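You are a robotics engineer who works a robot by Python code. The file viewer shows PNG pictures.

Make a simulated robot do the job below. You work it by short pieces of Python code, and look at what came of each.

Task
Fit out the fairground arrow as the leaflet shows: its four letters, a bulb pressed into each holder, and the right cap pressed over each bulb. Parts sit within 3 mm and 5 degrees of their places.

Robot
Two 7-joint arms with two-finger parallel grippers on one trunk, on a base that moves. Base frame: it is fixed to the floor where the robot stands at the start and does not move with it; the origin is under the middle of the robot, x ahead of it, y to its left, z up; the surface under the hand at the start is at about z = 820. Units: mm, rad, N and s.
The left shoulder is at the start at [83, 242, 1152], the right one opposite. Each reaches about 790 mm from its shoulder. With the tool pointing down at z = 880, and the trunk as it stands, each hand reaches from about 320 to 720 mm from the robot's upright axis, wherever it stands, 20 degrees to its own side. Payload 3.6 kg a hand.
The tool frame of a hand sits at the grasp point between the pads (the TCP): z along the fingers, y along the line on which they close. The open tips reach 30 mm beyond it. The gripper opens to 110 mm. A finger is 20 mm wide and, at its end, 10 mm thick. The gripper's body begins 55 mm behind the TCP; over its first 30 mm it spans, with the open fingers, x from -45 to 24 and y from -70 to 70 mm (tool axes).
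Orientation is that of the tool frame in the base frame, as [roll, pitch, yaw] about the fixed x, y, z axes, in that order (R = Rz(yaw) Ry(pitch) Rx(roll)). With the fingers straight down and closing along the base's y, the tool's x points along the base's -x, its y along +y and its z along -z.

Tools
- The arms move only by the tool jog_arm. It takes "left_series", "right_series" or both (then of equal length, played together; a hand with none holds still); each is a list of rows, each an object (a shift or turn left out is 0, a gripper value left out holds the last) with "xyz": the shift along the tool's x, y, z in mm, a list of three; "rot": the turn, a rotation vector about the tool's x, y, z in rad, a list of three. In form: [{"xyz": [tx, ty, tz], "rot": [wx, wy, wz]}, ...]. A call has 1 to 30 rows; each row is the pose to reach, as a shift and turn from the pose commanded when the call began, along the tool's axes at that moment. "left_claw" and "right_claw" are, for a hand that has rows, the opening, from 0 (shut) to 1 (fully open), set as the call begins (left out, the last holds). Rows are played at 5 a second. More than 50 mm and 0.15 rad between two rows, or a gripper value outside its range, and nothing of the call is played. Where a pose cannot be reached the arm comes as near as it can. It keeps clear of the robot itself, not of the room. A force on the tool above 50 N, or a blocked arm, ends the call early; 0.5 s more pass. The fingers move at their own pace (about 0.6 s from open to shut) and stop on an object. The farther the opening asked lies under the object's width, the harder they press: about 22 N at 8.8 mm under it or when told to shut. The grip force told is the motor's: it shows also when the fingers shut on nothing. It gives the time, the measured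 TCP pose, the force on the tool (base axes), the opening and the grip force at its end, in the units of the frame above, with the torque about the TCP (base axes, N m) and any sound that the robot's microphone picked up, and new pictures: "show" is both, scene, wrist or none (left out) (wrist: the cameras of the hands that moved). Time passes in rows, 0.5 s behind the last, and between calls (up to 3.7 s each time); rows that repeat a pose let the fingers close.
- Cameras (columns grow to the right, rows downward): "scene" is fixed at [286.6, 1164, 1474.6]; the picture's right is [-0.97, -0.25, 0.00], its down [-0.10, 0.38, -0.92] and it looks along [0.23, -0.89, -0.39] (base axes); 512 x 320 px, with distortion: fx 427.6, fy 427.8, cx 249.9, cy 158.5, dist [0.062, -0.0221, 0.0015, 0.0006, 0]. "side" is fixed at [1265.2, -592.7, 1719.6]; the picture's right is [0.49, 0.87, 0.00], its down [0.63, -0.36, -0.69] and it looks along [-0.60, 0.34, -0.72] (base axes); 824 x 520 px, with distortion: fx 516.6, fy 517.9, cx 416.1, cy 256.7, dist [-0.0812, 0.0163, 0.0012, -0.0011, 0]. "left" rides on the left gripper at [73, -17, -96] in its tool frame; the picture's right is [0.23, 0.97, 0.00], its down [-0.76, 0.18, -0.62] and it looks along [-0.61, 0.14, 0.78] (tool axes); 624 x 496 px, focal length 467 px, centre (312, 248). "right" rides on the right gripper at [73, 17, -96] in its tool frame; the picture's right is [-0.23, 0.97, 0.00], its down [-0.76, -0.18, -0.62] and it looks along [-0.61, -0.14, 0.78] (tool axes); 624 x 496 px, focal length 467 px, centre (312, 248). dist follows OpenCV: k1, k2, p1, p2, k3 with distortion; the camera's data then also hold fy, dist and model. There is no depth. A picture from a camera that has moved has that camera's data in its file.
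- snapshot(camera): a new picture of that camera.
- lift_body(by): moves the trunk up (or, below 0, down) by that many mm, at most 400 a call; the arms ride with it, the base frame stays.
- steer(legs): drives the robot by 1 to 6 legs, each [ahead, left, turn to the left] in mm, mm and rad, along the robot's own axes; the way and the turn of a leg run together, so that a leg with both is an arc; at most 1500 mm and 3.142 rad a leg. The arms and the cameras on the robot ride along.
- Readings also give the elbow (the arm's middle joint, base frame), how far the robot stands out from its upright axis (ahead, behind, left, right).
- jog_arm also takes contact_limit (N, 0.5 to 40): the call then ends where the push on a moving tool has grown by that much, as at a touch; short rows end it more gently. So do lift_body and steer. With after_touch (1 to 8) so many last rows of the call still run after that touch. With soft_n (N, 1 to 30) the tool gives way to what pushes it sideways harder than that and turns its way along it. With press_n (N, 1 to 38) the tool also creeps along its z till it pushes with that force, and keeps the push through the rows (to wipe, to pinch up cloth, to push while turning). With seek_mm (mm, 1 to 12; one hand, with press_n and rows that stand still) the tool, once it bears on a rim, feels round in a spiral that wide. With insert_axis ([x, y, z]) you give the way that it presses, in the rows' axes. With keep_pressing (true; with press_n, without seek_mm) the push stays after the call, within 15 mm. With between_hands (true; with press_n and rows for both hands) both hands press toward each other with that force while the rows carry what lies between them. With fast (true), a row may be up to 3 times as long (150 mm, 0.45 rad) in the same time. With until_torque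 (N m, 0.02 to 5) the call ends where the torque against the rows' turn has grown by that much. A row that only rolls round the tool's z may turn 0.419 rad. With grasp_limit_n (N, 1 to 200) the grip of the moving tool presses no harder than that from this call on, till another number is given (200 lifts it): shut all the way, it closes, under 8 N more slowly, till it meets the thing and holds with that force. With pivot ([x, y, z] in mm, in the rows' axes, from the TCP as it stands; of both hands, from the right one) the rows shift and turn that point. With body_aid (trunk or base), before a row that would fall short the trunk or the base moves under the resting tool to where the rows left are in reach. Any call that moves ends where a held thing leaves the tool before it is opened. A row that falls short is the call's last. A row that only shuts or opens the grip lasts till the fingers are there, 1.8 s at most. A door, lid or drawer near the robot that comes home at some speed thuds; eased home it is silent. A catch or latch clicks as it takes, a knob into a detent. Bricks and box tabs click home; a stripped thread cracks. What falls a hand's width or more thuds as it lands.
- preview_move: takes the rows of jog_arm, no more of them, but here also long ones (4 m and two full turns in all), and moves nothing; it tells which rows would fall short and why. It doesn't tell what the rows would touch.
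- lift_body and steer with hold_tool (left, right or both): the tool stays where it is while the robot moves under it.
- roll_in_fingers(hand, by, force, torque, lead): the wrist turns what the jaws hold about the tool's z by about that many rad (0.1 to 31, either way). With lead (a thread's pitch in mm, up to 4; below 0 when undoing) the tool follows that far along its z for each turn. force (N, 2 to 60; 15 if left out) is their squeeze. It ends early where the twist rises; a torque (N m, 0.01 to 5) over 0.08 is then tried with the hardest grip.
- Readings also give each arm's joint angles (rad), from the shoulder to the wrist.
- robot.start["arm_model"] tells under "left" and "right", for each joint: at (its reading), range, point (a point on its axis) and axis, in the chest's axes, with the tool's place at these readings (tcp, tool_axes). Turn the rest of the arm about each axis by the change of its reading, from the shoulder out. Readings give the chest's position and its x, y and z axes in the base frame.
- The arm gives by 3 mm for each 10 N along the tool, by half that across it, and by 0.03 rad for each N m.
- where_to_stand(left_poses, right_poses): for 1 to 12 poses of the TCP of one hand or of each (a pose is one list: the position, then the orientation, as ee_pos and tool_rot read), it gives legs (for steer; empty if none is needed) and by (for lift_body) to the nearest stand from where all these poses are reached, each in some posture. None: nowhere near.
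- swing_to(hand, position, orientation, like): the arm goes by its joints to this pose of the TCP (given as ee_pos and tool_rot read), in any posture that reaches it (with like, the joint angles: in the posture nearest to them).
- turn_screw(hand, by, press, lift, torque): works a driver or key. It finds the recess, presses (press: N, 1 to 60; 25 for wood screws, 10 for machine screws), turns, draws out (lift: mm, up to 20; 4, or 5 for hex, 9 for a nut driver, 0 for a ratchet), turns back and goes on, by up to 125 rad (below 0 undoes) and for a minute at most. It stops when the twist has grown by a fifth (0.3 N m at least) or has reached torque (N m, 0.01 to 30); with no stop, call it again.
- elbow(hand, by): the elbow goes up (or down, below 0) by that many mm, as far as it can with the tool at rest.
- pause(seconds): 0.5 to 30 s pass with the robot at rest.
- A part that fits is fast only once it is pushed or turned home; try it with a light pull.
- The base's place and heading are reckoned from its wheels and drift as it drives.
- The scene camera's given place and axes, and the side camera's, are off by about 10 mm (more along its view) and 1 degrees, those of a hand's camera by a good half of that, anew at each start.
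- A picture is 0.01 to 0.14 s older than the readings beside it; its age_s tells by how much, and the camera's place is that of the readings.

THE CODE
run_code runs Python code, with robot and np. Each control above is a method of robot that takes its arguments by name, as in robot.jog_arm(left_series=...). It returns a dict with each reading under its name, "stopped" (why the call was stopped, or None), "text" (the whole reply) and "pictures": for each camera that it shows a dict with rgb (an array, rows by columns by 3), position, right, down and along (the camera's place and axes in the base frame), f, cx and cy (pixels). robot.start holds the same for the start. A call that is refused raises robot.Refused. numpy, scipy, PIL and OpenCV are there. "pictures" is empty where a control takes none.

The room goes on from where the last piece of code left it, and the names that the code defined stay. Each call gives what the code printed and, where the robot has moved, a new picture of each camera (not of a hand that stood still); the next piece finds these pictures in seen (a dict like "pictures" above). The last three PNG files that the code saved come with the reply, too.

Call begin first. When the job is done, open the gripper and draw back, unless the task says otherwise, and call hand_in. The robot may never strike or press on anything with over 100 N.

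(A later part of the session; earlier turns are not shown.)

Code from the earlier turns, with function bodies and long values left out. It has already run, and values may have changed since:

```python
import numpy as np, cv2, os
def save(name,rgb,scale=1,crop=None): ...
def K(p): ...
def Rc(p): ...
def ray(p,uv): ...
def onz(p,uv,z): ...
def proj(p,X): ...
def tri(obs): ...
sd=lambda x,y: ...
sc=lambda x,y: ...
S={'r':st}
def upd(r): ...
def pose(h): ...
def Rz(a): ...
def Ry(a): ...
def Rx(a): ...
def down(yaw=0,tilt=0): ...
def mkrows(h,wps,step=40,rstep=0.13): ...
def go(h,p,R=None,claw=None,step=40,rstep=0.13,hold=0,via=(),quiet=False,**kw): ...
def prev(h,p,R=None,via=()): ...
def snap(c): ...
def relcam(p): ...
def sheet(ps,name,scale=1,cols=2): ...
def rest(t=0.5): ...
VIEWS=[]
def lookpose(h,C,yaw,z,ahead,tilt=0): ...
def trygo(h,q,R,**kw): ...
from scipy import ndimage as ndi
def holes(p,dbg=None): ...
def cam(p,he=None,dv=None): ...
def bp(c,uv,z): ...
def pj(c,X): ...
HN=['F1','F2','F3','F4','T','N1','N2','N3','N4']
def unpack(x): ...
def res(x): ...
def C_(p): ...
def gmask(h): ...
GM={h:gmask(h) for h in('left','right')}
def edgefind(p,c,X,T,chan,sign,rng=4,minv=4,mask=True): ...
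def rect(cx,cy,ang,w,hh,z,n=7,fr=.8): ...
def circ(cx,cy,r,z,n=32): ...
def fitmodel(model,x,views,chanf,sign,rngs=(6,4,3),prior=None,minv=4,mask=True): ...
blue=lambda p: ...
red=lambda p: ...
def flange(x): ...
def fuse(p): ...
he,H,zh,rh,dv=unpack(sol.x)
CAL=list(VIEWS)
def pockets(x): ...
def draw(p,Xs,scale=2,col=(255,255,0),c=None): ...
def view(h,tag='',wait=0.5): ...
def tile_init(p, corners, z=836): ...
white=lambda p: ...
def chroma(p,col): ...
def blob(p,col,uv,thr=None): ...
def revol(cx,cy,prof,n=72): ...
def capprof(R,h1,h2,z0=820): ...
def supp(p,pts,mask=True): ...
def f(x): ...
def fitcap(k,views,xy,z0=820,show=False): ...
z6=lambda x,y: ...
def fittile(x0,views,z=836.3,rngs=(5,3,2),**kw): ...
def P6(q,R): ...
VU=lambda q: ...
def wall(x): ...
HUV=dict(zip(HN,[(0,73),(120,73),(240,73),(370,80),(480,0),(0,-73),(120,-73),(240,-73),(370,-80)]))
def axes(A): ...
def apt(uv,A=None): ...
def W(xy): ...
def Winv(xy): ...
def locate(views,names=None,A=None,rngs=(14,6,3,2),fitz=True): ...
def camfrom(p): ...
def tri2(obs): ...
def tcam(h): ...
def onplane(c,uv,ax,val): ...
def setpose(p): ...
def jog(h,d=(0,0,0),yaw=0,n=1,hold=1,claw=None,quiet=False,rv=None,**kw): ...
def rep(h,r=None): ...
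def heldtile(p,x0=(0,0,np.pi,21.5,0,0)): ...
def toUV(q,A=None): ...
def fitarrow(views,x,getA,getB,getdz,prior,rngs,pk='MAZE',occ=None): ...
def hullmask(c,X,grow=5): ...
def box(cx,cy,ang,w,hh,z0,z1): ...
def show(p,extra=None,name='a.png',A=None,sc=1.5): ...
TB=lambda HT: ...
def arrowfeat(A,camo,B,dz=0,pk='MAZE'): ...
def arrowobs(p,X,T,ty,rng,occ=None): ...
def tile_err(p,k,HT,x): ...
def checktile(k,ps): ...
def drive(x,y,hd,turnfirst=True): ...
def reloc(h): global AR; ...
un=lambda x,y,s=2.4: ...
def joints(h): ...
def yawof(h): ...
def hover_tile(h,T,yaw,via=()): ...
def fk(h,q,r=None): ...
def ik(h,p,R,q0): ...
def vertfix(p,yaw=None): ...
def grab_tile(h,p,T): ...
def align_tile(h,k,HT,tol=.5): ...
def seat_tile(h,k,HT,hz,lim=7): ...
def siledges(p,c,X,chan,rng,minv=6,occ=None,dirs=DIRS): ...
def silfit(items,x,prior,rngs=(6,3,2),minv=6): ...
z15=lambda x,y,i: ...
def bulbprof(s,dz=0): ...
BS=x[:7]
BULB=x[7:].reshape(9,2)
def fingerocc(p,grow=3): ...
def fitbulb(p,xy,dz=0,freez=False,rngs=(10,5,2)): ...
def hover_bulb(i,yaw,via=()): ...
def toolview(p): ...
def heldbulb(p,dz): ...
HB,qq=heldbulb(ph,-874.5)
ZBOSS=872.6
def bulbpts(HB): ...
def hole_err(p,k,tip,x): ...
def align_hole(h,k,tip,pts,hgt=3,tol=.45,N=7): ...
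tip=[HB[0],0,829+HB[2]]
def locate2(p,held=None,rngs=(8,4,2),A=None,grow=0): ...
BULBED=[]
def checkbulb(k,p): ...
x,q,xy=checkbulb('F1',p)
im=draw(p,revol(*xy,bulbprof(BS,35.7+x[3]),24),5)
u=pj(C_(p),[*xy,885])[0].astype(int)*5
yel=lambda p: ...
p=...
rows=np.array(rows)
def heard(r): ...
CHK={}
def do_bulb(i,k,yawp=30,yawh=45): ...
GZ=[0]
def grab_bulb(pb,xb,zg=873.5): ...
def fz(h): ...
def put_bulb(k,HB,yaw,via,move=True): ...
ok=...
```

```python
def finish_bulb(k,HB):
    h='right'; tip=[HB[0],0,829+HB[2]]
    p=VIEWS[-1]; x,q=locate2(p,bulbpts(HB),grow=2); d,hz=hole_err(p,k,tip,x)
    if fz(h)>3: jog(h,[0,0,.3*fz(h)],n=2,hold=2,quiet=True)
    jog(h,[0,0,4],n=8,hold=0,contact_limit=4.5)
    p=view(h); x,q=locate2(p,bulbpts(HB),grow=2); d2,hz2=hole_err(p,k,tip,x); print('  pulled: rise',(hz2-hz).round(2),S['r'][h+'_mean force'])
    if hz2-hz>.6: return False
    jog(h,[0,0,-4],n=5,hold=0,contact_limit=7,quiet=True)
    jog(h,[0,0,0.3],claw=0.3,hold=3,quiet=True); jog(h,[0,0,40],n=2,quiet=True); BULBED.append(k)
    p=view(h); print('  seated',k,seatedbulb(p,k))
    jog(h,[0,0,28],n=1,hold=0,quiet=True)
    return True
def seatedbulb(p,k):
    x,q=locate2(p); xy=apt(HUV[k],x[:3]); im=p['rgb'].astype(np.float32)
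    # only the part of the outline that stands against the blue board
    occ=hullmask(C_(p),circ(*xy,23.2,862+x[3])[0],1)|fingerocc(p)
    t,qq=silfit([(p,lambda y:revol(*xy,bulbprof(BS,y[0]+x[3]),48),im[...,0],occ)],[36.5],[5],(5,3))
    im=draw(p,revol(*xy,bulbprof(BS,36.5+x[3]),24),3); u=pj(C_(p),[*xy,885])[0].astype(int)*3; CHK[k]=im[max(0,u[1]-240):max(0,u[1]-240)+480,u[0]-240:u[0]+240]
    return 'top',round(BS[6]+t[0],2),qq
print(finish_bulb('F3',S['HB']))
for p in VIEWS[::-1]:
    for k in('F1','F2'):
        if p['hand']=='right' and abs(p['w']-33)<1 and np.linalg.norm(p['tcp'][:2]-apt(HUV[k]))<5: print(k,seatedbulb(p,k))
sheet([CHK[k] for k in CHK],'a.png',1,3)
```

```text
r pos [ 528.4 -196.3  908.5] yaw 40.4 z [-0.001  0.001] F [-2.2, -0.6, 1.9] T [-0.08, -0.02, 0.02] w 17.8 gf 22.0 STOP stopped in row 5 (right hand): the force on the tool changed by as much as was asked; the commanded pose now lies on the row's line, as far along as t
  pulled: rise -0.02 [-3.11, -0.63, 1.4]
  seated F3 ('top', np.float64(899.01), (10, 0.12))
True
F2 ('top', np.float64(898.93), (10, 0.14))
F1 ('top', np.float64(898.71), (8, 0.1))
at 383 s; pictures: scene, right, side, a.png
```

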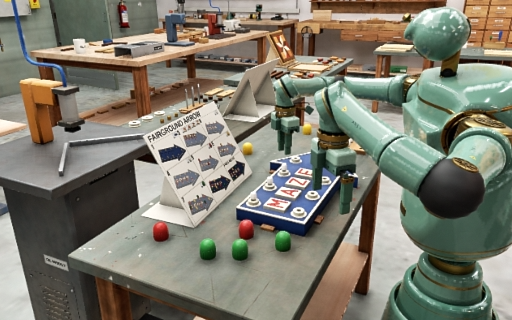

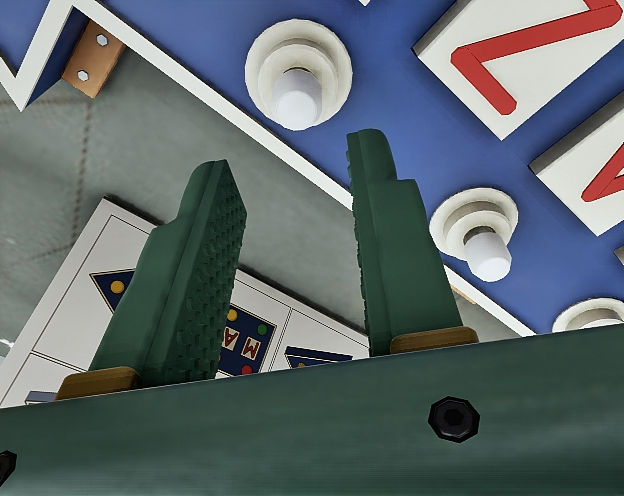

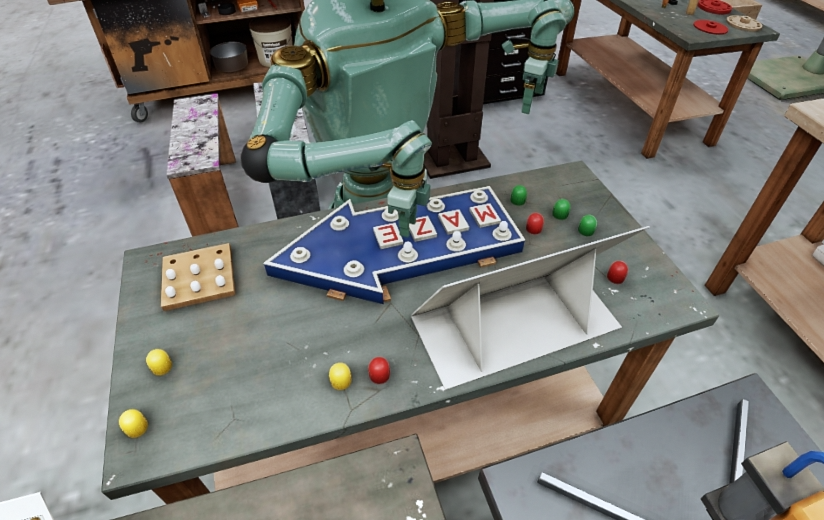

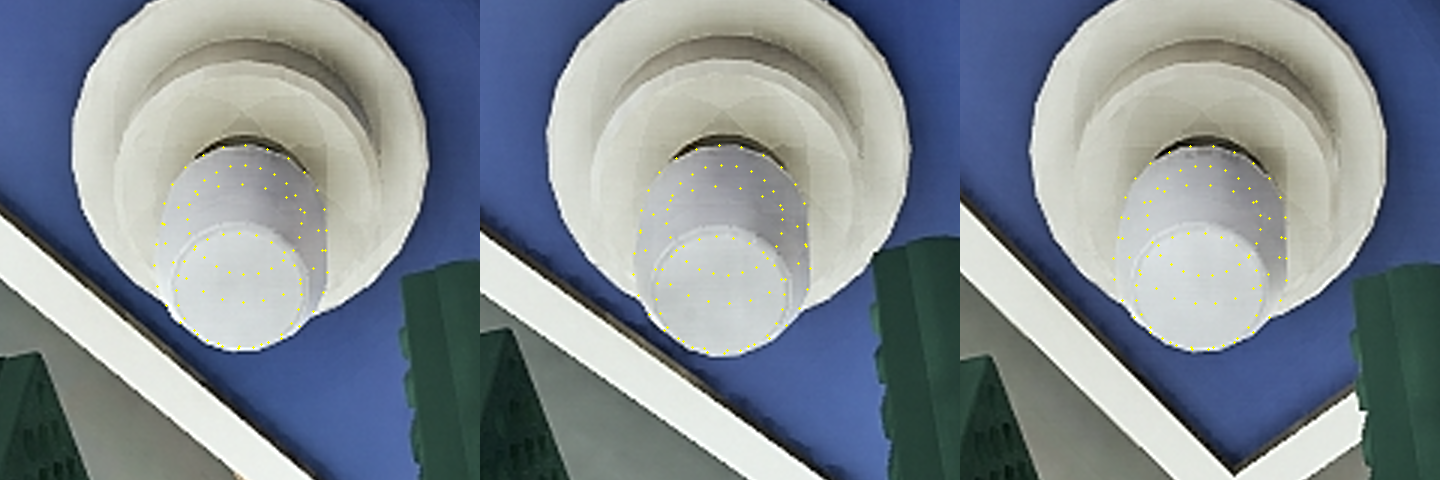

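```python
TAKEN=[0,1,2]
def traypose(p):
    occ=fingerocc(p); c=C_(p); items=[]
    for i in range(9):
        if i in TAKEN: continue
        if (np.r_[BULB[i],850]-c[0])@c[1][:,2]>30: items.append((p,(lambda x,i=i:revol(*(BULB[i]+x[:2]),bulbprof(BS,x[2]),48)),blue(p),occ))
    return silfit(items,[0,0,0],[3,3,.35],(8,4,2))
def grab_bulb(pb,xb,i,zg=873.5):
    h='right'
    t,q=traypose(pb)
    jog(h,np.r_[BULB[i]+t[:2],zg+t[2]]-pb['tcp'],rv=vertfix(pb),n=4,hold=2,contact_limit=4,quiet=True)
    if S['r']['stopped']: return None
    for k in range(3):
        p=view(h); t,q=traypose(p); x,q=fitbulb(p,BULB[i]+t[:2],t[2]); d=np.r_[x[:2],zg+t[2]]-p['tcp']; print('  at bulb',d.round(2),q,t.round(2))
        if np.linalg.norm(d[:2])<.9 or k==2: break
        jog(h,d*[.7,.7,0],hold=2,quiet=True)
    jog(h,claw=0,hold=6,grasp_limit_n=20,quiet=True); GZ[0]=p['tcp'][2]-t[2]
    jog(h,(0,0,14),n=5,hold=0,contact_limit=8,quiet=True)
    if S['r']['stopped']: return None
    jog(h,(0,0,30),n=2,quiet=True); TAKEN.append(i)
    return view(h)
def finish_bulb(k,HB):
    h='right'; tip=[HB[0],0,829+HB[2]]
    p=VIEWS[-1]; x,q=locate2(p,bulbpts(HB),grow=2); d,hz=hole_err(p,k,tip,x)
    jog(h,[0,0,2.8+.3*max(0,fz(h)-1.5)],n=4,hold=3,quiet=True)
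    p=view(h); x,q=locate2(p,bulbpts(HB),grow=2); d2,hz2=hole_err(p,k,tip,x); print('  pulled: rise',(hz2-hz).round(2),S['r'][h+'_mean force'])
    if hz2-hz>.6: return False
    jog(h,[0,0,-8],n=10,hold=0,contact_limit=12,quiet=True)
    jog(h,[0,0,0.3],claw=0.3,hold=3,quiet=True); jog(h,[0,0,40],n=2,quiet=True); BULBED.append(k)
    p=view(h); print('  seated',k,seatedbulb(p,k))
    jog(h,[0,0,28],n=1,hold=0,quiet=True)
    return True
def put_bulb(k,HB,yaw,via,move=True):
    h='right'; tip=[HB[0],0,829+HB[2]]
    if move: go(h,[*apt(HUV[k]),938],down(yaw),via=list(via)+[([*apt(HUV[k]),975],down(yaw))],quiet=True)
    p,x,hz,e=align_hole(h,k,tip,bulbpts(HB),tol=.6)
    if e>.8: print('not aligned'); return False
    r=jog(h,[0,0,-hz-15],n=20,hold=0,contact_limit=12); snapd=heard(r)
    p=view(h); x,q=locate2(p,bulbpts(HB),grow=2); d,hz=hole_err(p,k,tip,x); print('  in',d.round(2),hz.round(2),'Fz',fz(h))
    if hz>-4.5 or not snapd: return False
    return finish_bulb(k,HB)
def do_bulb(i,k,yawp=30,yawh=45):
    p0,_=pose('right')
    pb,xb,q=hover_bulb(i,yawp,via=[([p0[0],p0[1],980],None),([BULB[i][0]+30,BULB[i][1]+70,980],down(yawp))])
    if q[0]<25 or np.linalg.norm(xb[:2]-BULB[i])>3: print('bulb fit doubtful'); return False
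    ph=grab_bulb(pb,xb,i)
    if ph is None: return False
    HB,qq=heldbulb(ph,-GZ[0]); print('  held',HB,qq,'w',ph['w']); S['HB']=HB
    if not(16<ph['w']<20.5): return False
    return put_bulb(k,HB,yawh,[([BULB[i][0]+20,BULB[i][1]+40,975],down(yawp))])
ok=do_bulb(3,'F4',30,30); print(ok)
if ok: ok=do_bulb(4,'T',30,30); print(ok)
sheet([CHK[k] for k in CHK],'a.png',.7,5); joints('right')
```

```text
bulb 3 [ 323.145 -587.068    0.09 ] (36, 0.17) prior [ 322.912 -587.598] tcp [ 323.663 -586.583  904.525]
  at bulb [0.04 0.64 0.68] (35, 0.2) [0.35 0.06 0.24]
  held [  -0.04    0.   -872.82] (17, 0.53) w 18.0
   (108, 0.2) err [0.81 0.93] height 22.83 tilt 0.0027 A [ 1.05 -0.59 -0.  ] -0.82
   (73, 0.18) err [-0.47  0.29] height 2.52 tilt 0.0022 A [ 0.43  0.04 -0.  ] 0.37
r pos [ 505.5 -324.6  910.3] yaw 30.2 z [ 0.    -0.003] F [-2.6, -1.4, 2.0] T [-0.03, 0.07, 0.03] w 18.0 gf 21.7 STOP stopped in row 16 (right hand): the force on the tool changed by as much as was asked; the commanded pose now lies on the row's line, as far along as 
   > heard: snap
  in [0.55 0.39] -5.49 Fz 1.61
  pulled: rise -0.09 [-1.43, -2.67, -6.84]
r pos [ 505.7 -324.6  910.3] yaw 30.3 z [-0.002 -0.003] F [-4.4, -1.1, 0.2] T [-0.03, 0.06, 0.05] w 18.0 gf 22.2 STOP stopped in row 10 (right hand): the force on the tool changed by as much as was asked; the commanded pose now lies on the row's line, as far along as 
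  seated F4 ('top', np.float64(898.96), (10, 0.25))
True
bulb 4 [ 311.108 -641.409   -0.023] (36, 0.17) prior [ 310.937 -640.925] tcp [ 311.245 -642.868  903.931]
  at bulb [0.47 0.43 0.59] (35, 0.22) [-0.1  -0.36 -0.83]
  held [  -0.063    0.    -872.905] (17, 0.32) w 17.7
   (70, 0.38) err [0.25 0.42] height 19.35 tilt 0.002 A [-0.23  0.27 -0.  ] 0.07
   (53, 0.27) err [-1.18  1.33] height 4.32 tilt 0.0017 A [ 5.33 -0.77 -0.01] -1.79
   (57, 0.36) err [-0.47  0.58] height 4.66 tilt 0.0011 A [ 4.01 -0.25 -0.01] -1.32
   (57, 0.32) err [-0.43  0.53] height 4.65 tilt 0.0011 A [ 4.18 -0.32 -0.01] -1.31
   (56, 0.31) err [-0.43  0.57] height 4.67 tilt 0.0011 A [ 3.92 -0.23 -0.01] -1.33
   (55, 0.28) err [-0.15 -0.72] height 4.64 tilt 0.0017 A [ 4.04 -0.44 -0.01] -1.56
   (54, 0.26) err [-0.   -0.82] height 4.72 tilt 0.0017 A [ 3.81 -0.41 -0.01] -1.64
not aligned
False
right q [1.272, 1.613, -1.258, 2.182, 2.018, -1.716, 0.714] elbow [167.9, -574.9, 1151.1] chest [59.3, -33.4, 1156.7]
at 432 s; pictures: scene, right, side, a.png
```

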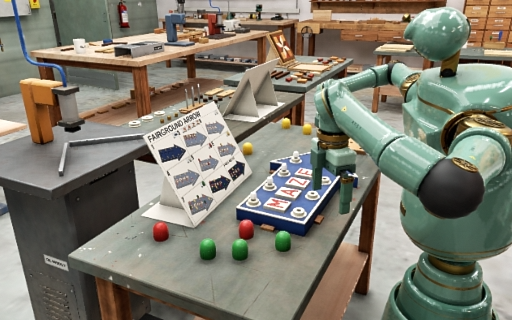

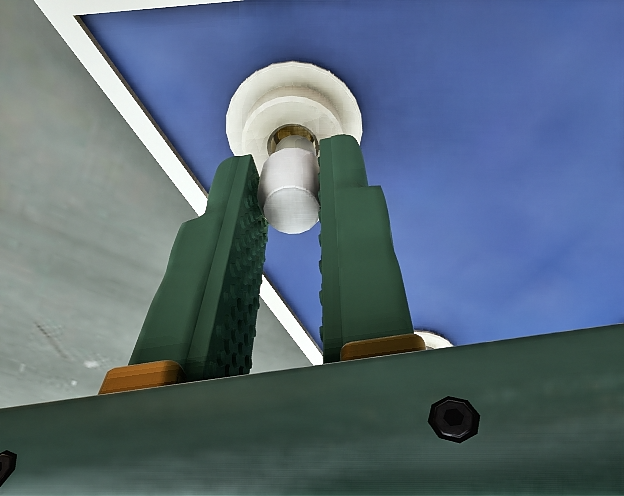

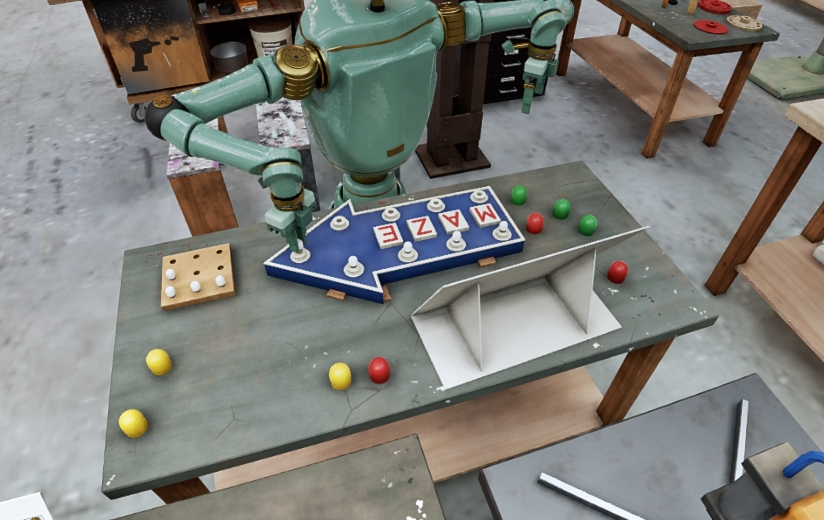

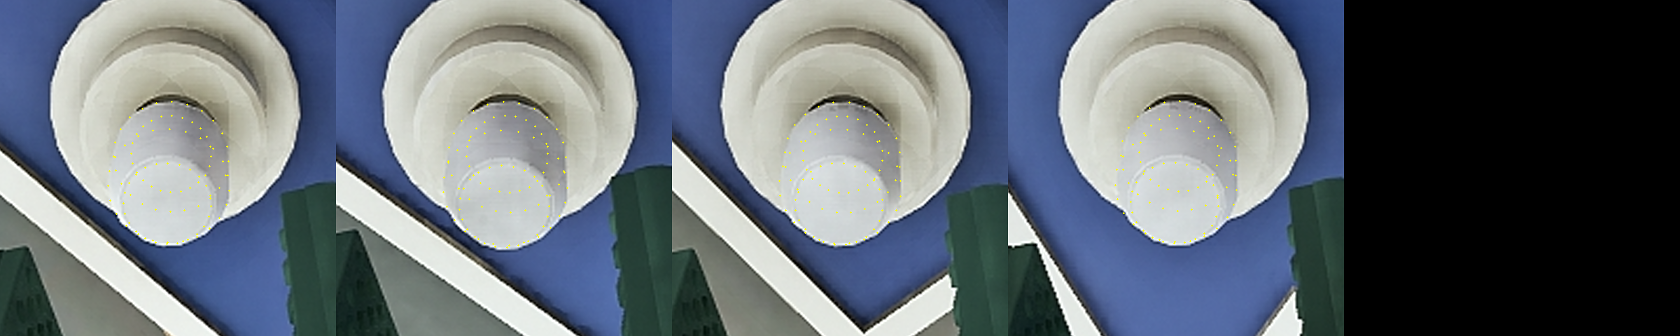

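```python
def biased(HB): return HB+np.array([0.5,0,-1.0])   # seated bulbs read 1 mm high along the line of sight
S['HB']=biased(S['HB'])
ok=put_bulb('T',S['HB'],30,[],move=False); print(ok)
sheet([CHK[k] for k in CHK],'a.png',.7,5)
```

```text
(55, 0.28) err [-0.45 -1.06] height 3.71 tilt 0.0017 A [ 4.   -0.45 -0.01] -1.63
   (56, 0.3) err [-0.2   0.15] height 3.15 tilt 0.0008 A [ 4.89 -0.97 -0.01] -1.35
r pos [ 402.9 -413.5  909.7] yaw 29.9 z [-0.001 -0.001] F [-1.2, 0.6, 2.2] T [-0.03, -0.05, 0.03] w 17.7 gf 22.1 STOP stopped in row 17 (right hand): the force on the tool changed by as much as was asked; the commanded pose now lies on the row's line, as far along as 
   > heard: snap
  in [0.25 0.12] -5.82 Fz 0.77
  pulled: rise 2.56 [-0.02, 0.46, -0.54]
False
at 440 s; pictures: scene, right, side, a.png
```

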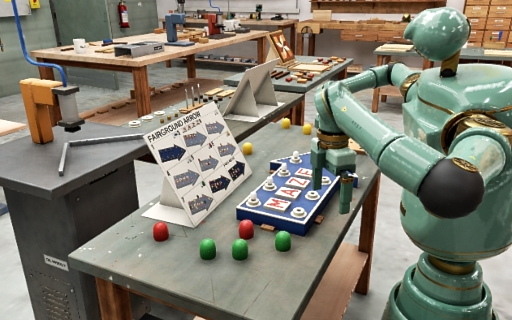

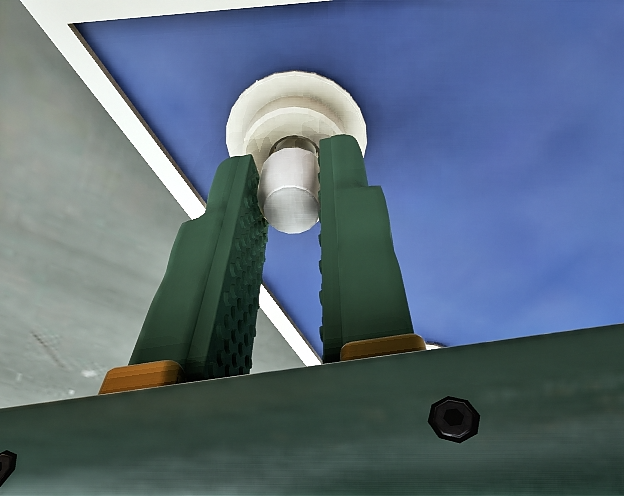

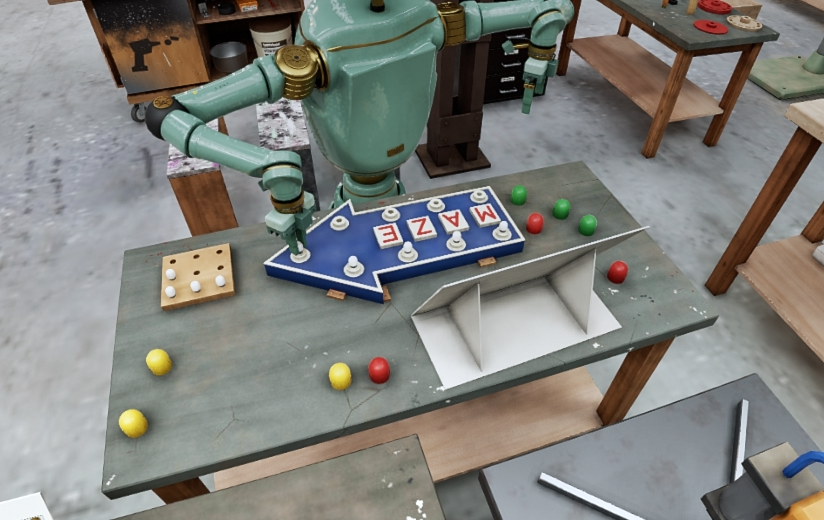

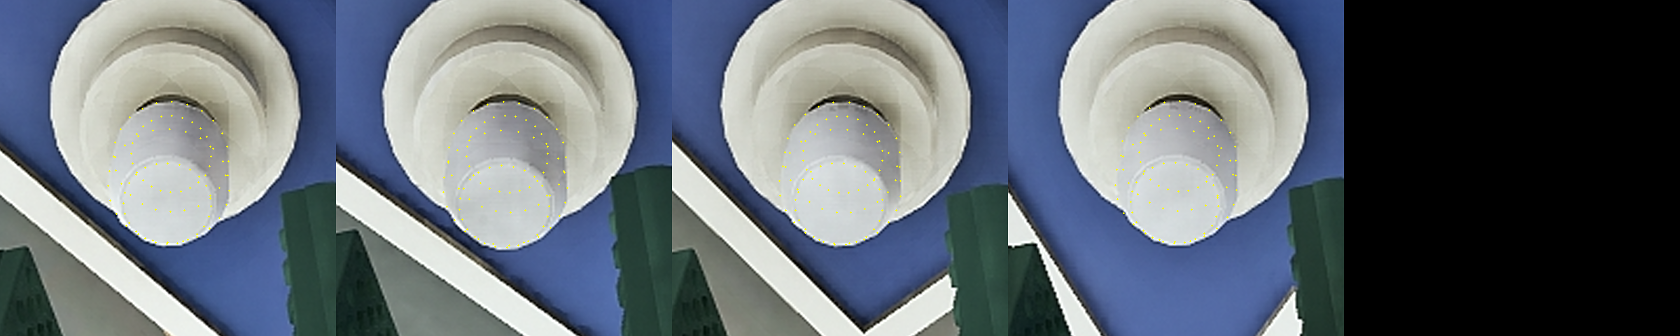

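```python
def finish_bulb(k,HB):
    h='right'; tip=[HB[0],0,829+HB[2]]
    p=VIEWS[-1]; x,q=locate2(p,bulbpts(HB),grow=2); d,hz=hole_err(p,k,tip,x)
    for i in range(5):
        jog(h,[0,0,.5],n=1,hold=3,quiet=True)
        if fz(h)<-1.5: break
    p=view(h); x,q=locate2(p,bulbpts(HB),grow=2); d2,hz2=hole_err(p,k,tip,x); print('  pulled',i+1,'steps: rise',(hz2-hz).round(2),S['r'][h+'_mean force'])
    if hz2-hz>.6: return False
    jog(h,[0,0,-8],n=10,hold=0,contact_limit=12,quiet=True)
    jog(h,[0,0,0],claw=0.3,hold=3,quiet=True); jog(h,[0,0,40],n=2,quiet=True); BULBED.append(k)
    p=view(h); print('  seated',k,seatedbulb(p,k))
    jog(h,[0,0,28],n=1,hold=0,quiet=True)
    return True
HB=S['HB']; tip=[HB[0],0,829+HB[2]]
r=jog('right',[0,0,-10],n=14,hold=0,contact_limit=12)
p=view('right'); x,q=locate2(p,bulbpts(HB),grow=2); print(hole_err(p,'T',tip,x),fz('right'))
if heard(r): print(finish_bulb('T',HB))
sheet([CHK[k] for k in CHK],'a.png',.7,5)
```

```text
r pos [ 404.  -413.3  910.2] yaw 29.9 z [-0.001 -0.001] F [-0.2, -0.5, 2.0] T [-0.01, 0.03, 0.01] w 17.7 gf 22.2 STOP stopped in row 13 (right hand): the force on the tool changed by as much as was asked; the commanded pose now lies on the row's line, as far along as 
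(array([-0.27 , -0.079]), np.float64(-5.992603624620983)) 2.3
at 444 s; pictures: scene, side, a.png
```

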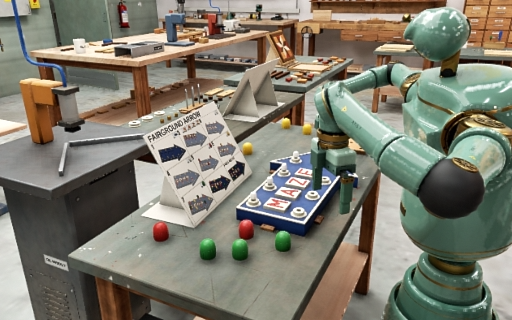

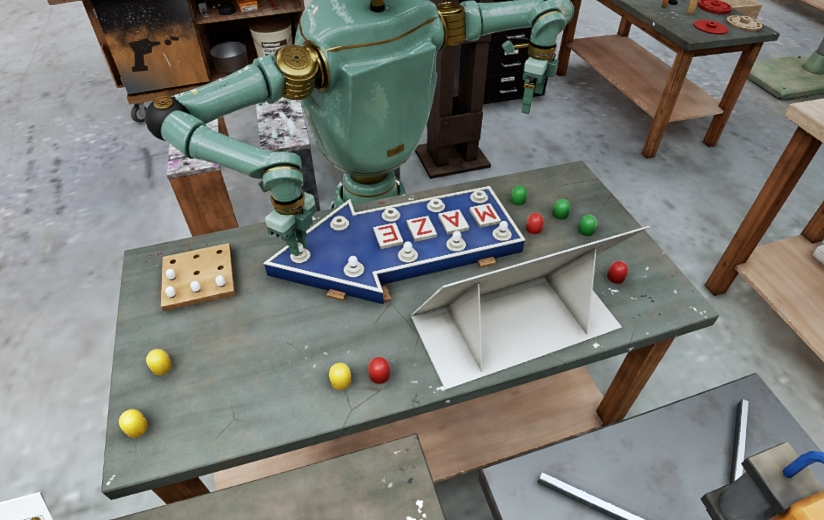

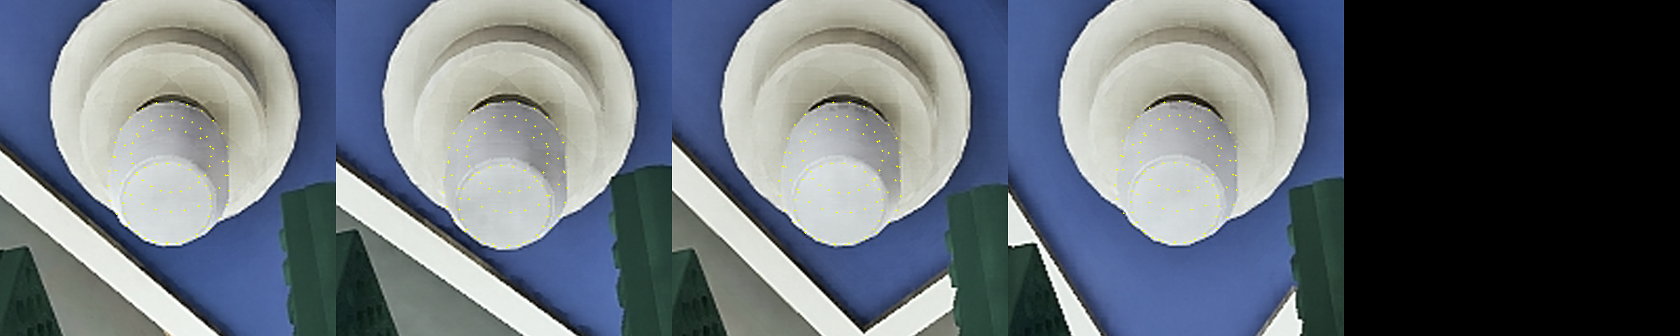

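```python
print(r['text'][-400:])
h='right'
for i in range(5):
    jog(h,[0,0,.5],n=1,hold=3)
    if fz(h)<-1.5: break
p=view('right'); x,q=locate2(p,bulbpts(HB),grow=2); print(hole_err(p,'T',tip,x),fz('right'))
```

```text
own, up): [-269.0, 494.0]
robot x, y, heading: [-7.4, -43.8, 0.134]
stands out: [445.0, 324.0, 584.0, 619.0]
chest position: [59.0, -33.2, 1156.7]
chest axes: [[0.9754, 0.1319, -0.1766], [-0.134, 0.991, -0.0002], [0.175, 0.0239, 0.9843]]
stopped in row 13 (right hand): the force on the tool changed by as much as was asked; the commanded pose now lies on the row's line, as far along as the tool got
r pos [ 403.6 -413.3  910.3] yaw 29.9 z [-0.001 -0.001] F [0.13, 0.34, 1.65] T [0.0, -0.01, 0.02] w 17.7 gf 22.1 
r pos [ 403.2 -413.4  910.8] yaw 29.9 z [-0.001 -0.001] F [-0.07, 0.5, -0.26] T [0.01, -0.01, -0.02] w 17.7 gf 22.1 
r pos [ 404.1 -414.2  912.2] yaw 29.9 z [-0.001 -0.001] F [-0.34, -0.09, 0.05] T [0.01, 0.03, 0.0] w 17.7 gf 22.2 
r pos [ 404.1 -414.1  912.1] yaw 29.9 z [-0.001 -0.001] F [0.11, -0.11, 0.05] T [-0.02, 0.02, 0.0] w 17.7 gf 22.1 
r pos [ 404.1 -414.2  912.1] yaw 29.9 z [-0.001 -0.001] F [-0.3, 0.1, 0.16] T [0.01, 0.01, -0.03] w 17.7 gf 22.1 
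(array([0.151, 0.181]), np.float64(-5.0236940818622315)) 0.01
at 449 s; pictures: scene, side
```

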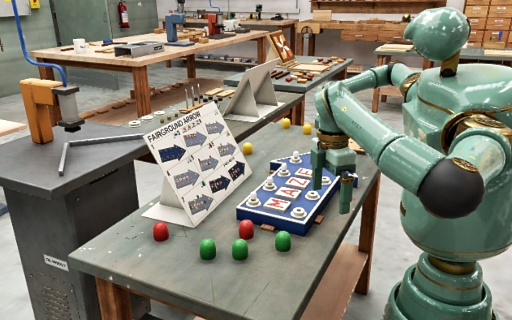

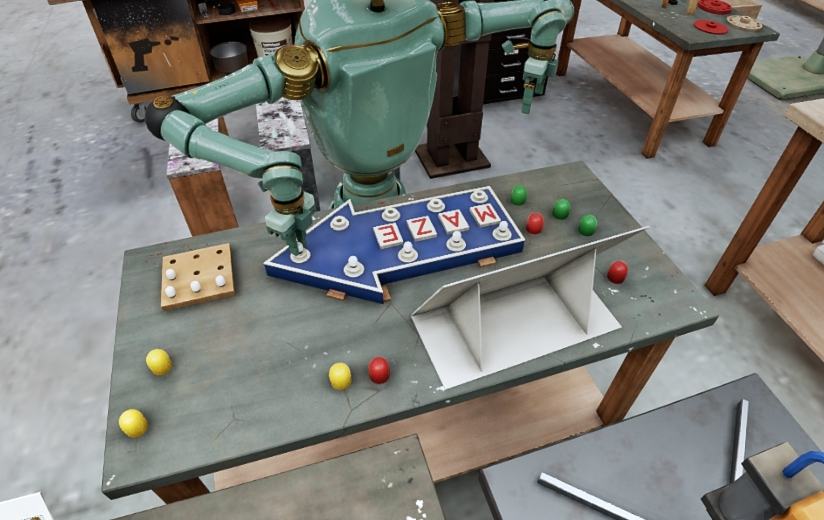

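```python
jog('right',[0,0,25],n=6,hold=2,contact_limit=6)
ok=put_bulb('T',HB,30,[],move=False); print(ok)
sheet([CHK[k] for k in CHK],'a.png',.7,5)
```

```text
r pos [ 401.1 -413.7  938.5] yaw 29.9 z [-0.001 -0.001] F [-0.38, 0.35, 0.1] T [-0.02, -0.03, 0.01] w 17.7 gf 22.2 
   (74, 0.28) err [ 0.48 -0.61] height 19.77 tilt 0.001 A [-0.33  0.25 -0.  ] 0.53
   (56, 0.29) err [-0.43  0.43] height 4.34 tilt 0.0013 A [ 5.13 -0.89 -0.01] -1.16
   (57, 0.33) err [0.09 0.68] height 3.7 tilt 0.0024 A [ 4.23 -0.79 -0.01] -0.8
   (56, 0.26) err [0.1  0.66] height 3.74 tilt 0.0024 A [ 4.37 -0.83 -0.01] -0.83
   (53, 0.21) err [-0.03 -0.32] height 3.25 tilt 0.0024 A [ 2.93 -1.31 -0.01] -0.74
r pos [ 403.7 -414.1  910.6] yaw 30.0 z [-0.002  0.001] F [-1.4, 0.0, 0.7] T [0.03, 0.0, 0.05] w 18.0 gf 22.3 STOP stopped in row 17 (right hand): the force on the tool changed by as much as was asked; the commanded pose now lies on the row's line, as far along as 
   > heard: snap
  in [-1.08  0.29] -9.02 Fz 1.47
  pulled 1 steps: rise 3.21 [-2.15, -0.38, -2.03]
False
at 462 s; pictures: scene, side, a.png
```

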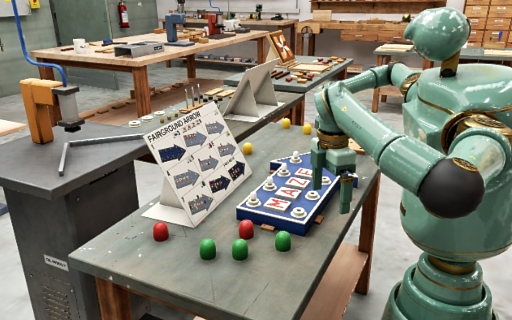

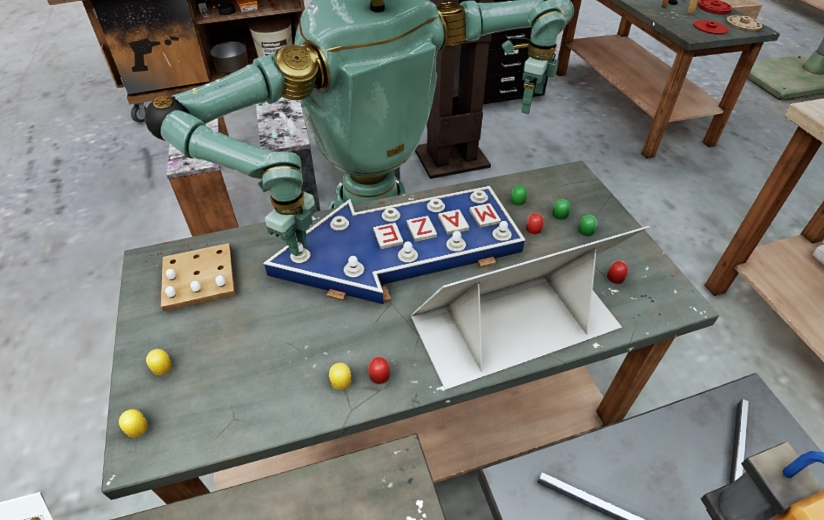

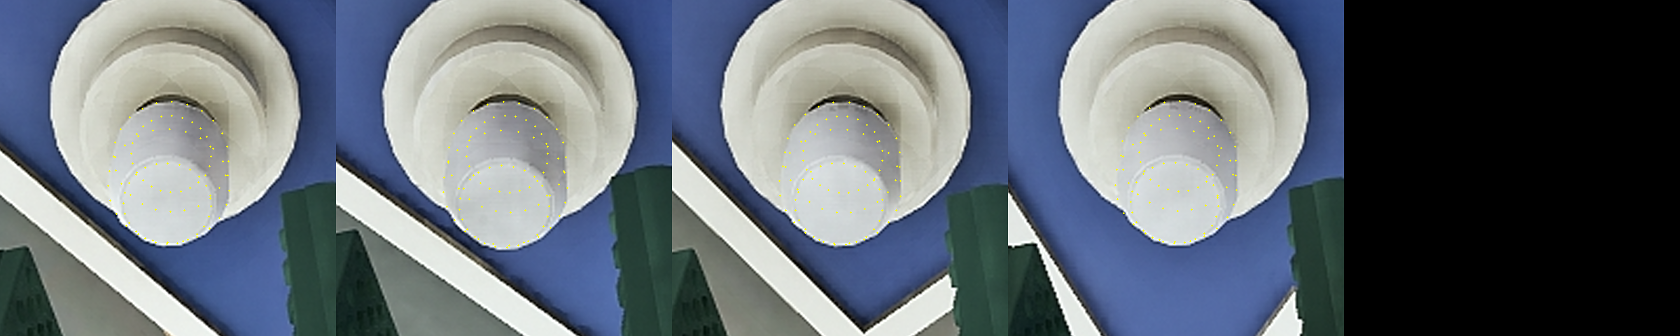

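```python
print([p['tcp'].round(2) for p in VIEWS[-2:]])
def release_bulb(k):
    h='right'
    jog(h,[0,0,-6],n=10,hold=0,contact_limit=9)
    jog(h,[0,0,0],claw=0.3,hold=3,quiet=True); jog(h,[0,0,40],n=2,quiet=True); BULBED.append(k)
    p=view(h); print('  seated',k,seatedbulb(p,k))
    jog(h,[0,0,28],n=1,hold=0,quiet=True)
if abs(VIEWS[-1]['tcp'][2]-VIEWS[-2]['tcp'][2])<.5: release_bulb('T')
sheet([CHK[k] for k in CHK],'a.png',.7,5)
```

```text
[array([ 403.58, -414.21,  909.85]), array([ 403.6 , -414.2 ,  909.84])]
r pos [ 403.7 -414.1  910.6] yaw 30.0 z [-0.003 -0.   ] F [-2.8, -0.3, 1.1] T [0.03, -0.01, 0.01] w 18.0 gf 22.6 STOP stopped in row 7 (right hand): the force on the tool changed by as much as was asked; the commanded pose now lies on the row's line, as far along as t
  seated T ('top', np.float64(898.84), (10, 0.26))
at 467 s; pictures: scene, right, side, a.png
```

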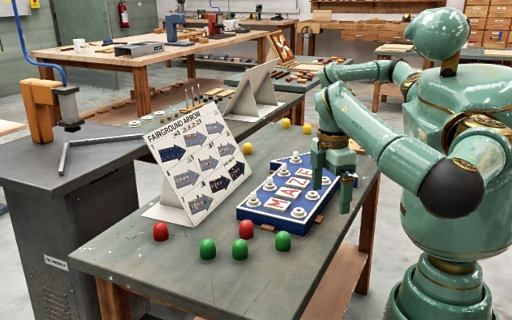

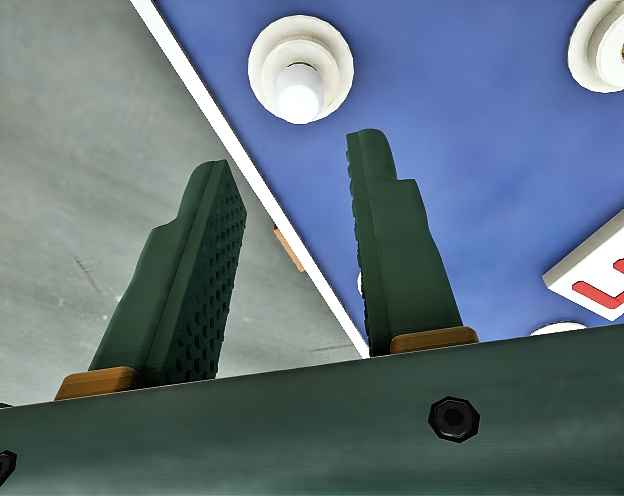

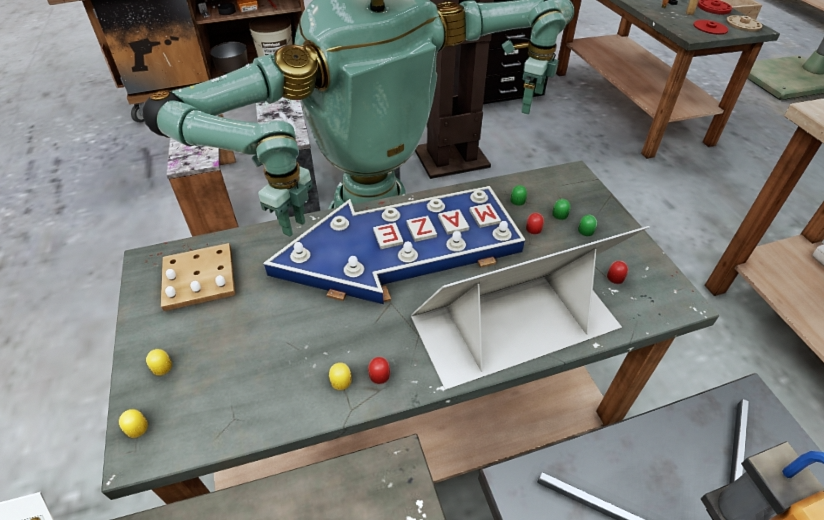

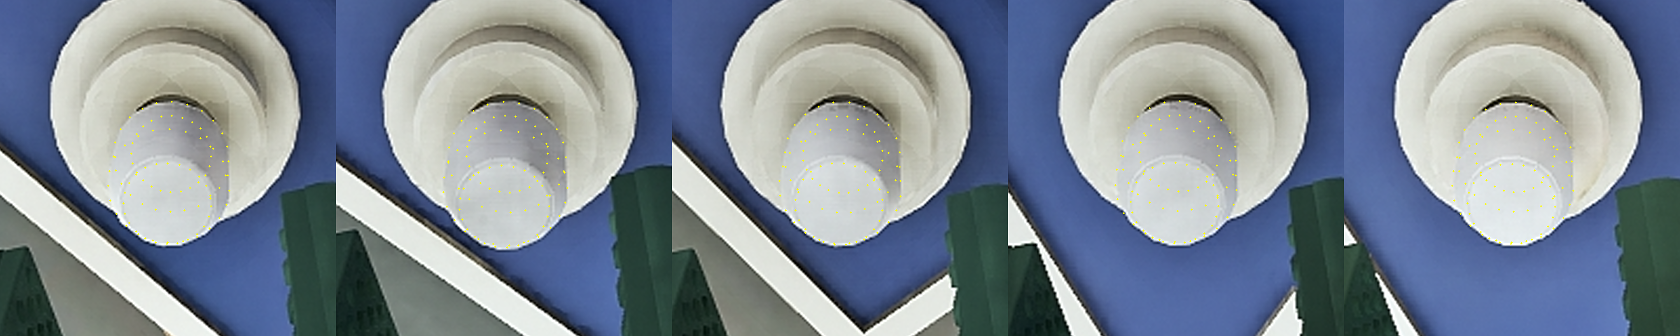

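```python
def pulltest(h,lim=-1.5,N=6):
    z0=pose(h)[0][2]
    for i in range(N):
        jog(h,[0,0,.5],n=1,hold=3,quiet=True)
        if fz(h)<lim or pose(h)[0][2]-z0>1.2: break
    rise=pose(h)[0][2]-z0; print('  pull',i+1,'steps, rise %.1f'%rise,S['r'][h+'_mean force']); return fz(h)<lim and rise<.7
def finish_bulb(k,HB):
    if not pulltest('right'): return False
    release_bulb(k); return True
def do_bulb(i,k,yawp=30,yawh=45):
    p0,_=pose('right')
    pb,xb,q=hover_bulb(i,yawp,via=[([p0[0],p0[1],980],None),([BULB[i][0]+30,BULB[i][1]+70,980],down(yawp))])
    if q[0]<25 or np.linalg.norm(xb[:2]-BULB[i])>3: print('bulb fit doubtful'); return False
    ph=grab_bulb(pb,xb,i)
    if ph is None: return False
    HB,qq=heldbulb(ph,-GZ[0]); print('  held',HB,qq,'w',ph['w']); S['HB']=HB=HB+[.35,0,-.7]
    if not(16<ph['w']<20.5): return False
    via=[([BULB[i][0]+20,BULB[i][1]+40,975],down(yawp)),([430,-330,975],down((yawp+yawh)/2))]
    t=robot.preview_move(right_series=mkrows('right',via+[([*apt(HUV[k]),975],down(yawh)),([*apt(HUV[k]),905],down(yawh))]))['text']
    if 'every' not in t: print(t); return False
    return put_bulb(k,HB,yawh,via)
ok=do_bulb(5,'N1',30,60); print(ok); joints('right')
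if ok: ok=do_bulb(6,'N2',30,55); print(ok)
sheet([CHK[k] for k in CHK],'a.png',.7,5); joints('right')
```

```text
bulb 5 [ 298.501 -695.006   -0.051] (36, 0.16) prior [ 298.906 -694.309] tcp [ 298.919 -695.241  903.965]
  at bulb [ 1.04  0.21 -0.2 ] (34, 0.2) [-0.32 -1.23 -0.18]
  at bulb [-0.15  0.02  0.09] (36, 0.18) [-0.04 -0.01  0.12]
  held [   0.296    0.    -873.41 ] (15, 0.28) w 17.9
   (87, 0.19) err [1.11 0.61] height 20.94 tilt 0.001 A [1.14 0.45 0.  ] -0.29
   (71, 0.24) err [-0.63 -0.42] height 1.8 tilt 0.0008 A [ 0.94 -0.04 -0.  ] -0.16
   (71, 0.2) err [-0.45  0.54] height 2.19 tilt 0.0005 A [-0.11  0.04 -0.  ] -0.58
   (67, 0.19) err [ 0.36 -0.42] height 1.69 tilt 0.0003 A [ 0.5   0.37 -0.  ] -0.67
r pos [437.8  68.1 910.6] yaw 60.2 z [-0.001  0.   ] F [-0.9, -2.2, 1.9] T [-0.02, -0.04, 0.03] w 17.9 gf 21.6 STOP stopped in row 19 (right hand): the force on the tool changed by as much as was asked; the commanded pose now lies on the row's line, as far along as 
   > heard: snap
  in [-0.03  0.42] -6.5 Fz 2.22
  pull 3 steps, rise 0.0 [-0.61, -1.15, -3.79]
r pos [437.8  68.1 910.6] yaw 60.1 z [0.001 0.001] F [-1.0, -1.7, 1.8] T [-0.06, 0.04, 0.04] w 17.9 gf 22.3 STOP stopped in row 10 (right hand): the force on the tool changed by as much as was asked; the commanded pose now lies on the row's line, as far along as 
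  seated N1 ('top', np.float64(899.12), (11, 0.17))
True
right q [1.634, 0.052, -1.386, 1.541, 2.21, -2.173, 1.311] elbow [419.4, -216.1, 1121.9] chest [59.7, -32.3, 1155.5]
bulb 6 [ 377.134 -599.099    0.191] (36, 0.16) prior [ 376.254 -599.636] tcp [ 374.479 -599.322  905.977]
  at bulb [ 0.57 -0.14 -0.67] (32, 0.18) [ 0.66  0.65 -0.34]
  held [   0.388    0.    -874.165] (19, 0.38) w 18.1
   (123, 0.23) err [-2.28 -0.5 ] height 16.65 tilt 0.0033 A [ 1.35  0.35 -0.  ] 0.05
   (113, 0.21) err [ 0.56 -0.3 ] height 4.86 tilt 0.0034 A [ 0.62  0.31 -0.  ] -0.4
   (111, 0.24) err [ 0.11 -0.57] height 3.29 tilt 0.0049 A [ 0.38  0.15 -0.  ] -0.67
r pos [411.5 -46.8 911.3] yaw 55.2 z [0.003 0.003] F [1.5, 1.2, 2.7] T [-0.01, -0.13, 0.01] w 18.1 gf 21.7 STOP stopped in row 18 (right hand): the force on the tool changed by as much as was asked; the commanded pose now lies on the row's line, as far along as 
   > heard: snap
  in [-0.41 -0.18] -7.3 Fz 1.84
  pull 2 steps, rise 0.0 [4.67, -0.47, -3.14]
r pos [411.4 -46.6 911.3] yaw 55.4 z [0.003 0.002] F [2.8, -1.9, -0.3] T [-0.09, -0.11, 0.01] w 18.1 gf 21.6 STOP stopped in row 7 (right hand): the force on the tool changed by as much as was asked; the commanded pose now lies on the row's line, as far along as t
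  seated N2 ('top', np.float64(899.17), (10, 0.21))
True
right q [1.669, 0.431, -1.428, 1.997, 2.271, -2.1, 1.447] elbow [415.2, -330.7, 1135.0] chest [60.0, -32.2, 1156.1]
at 533 s; pictures: scene, right, side, a.png
```

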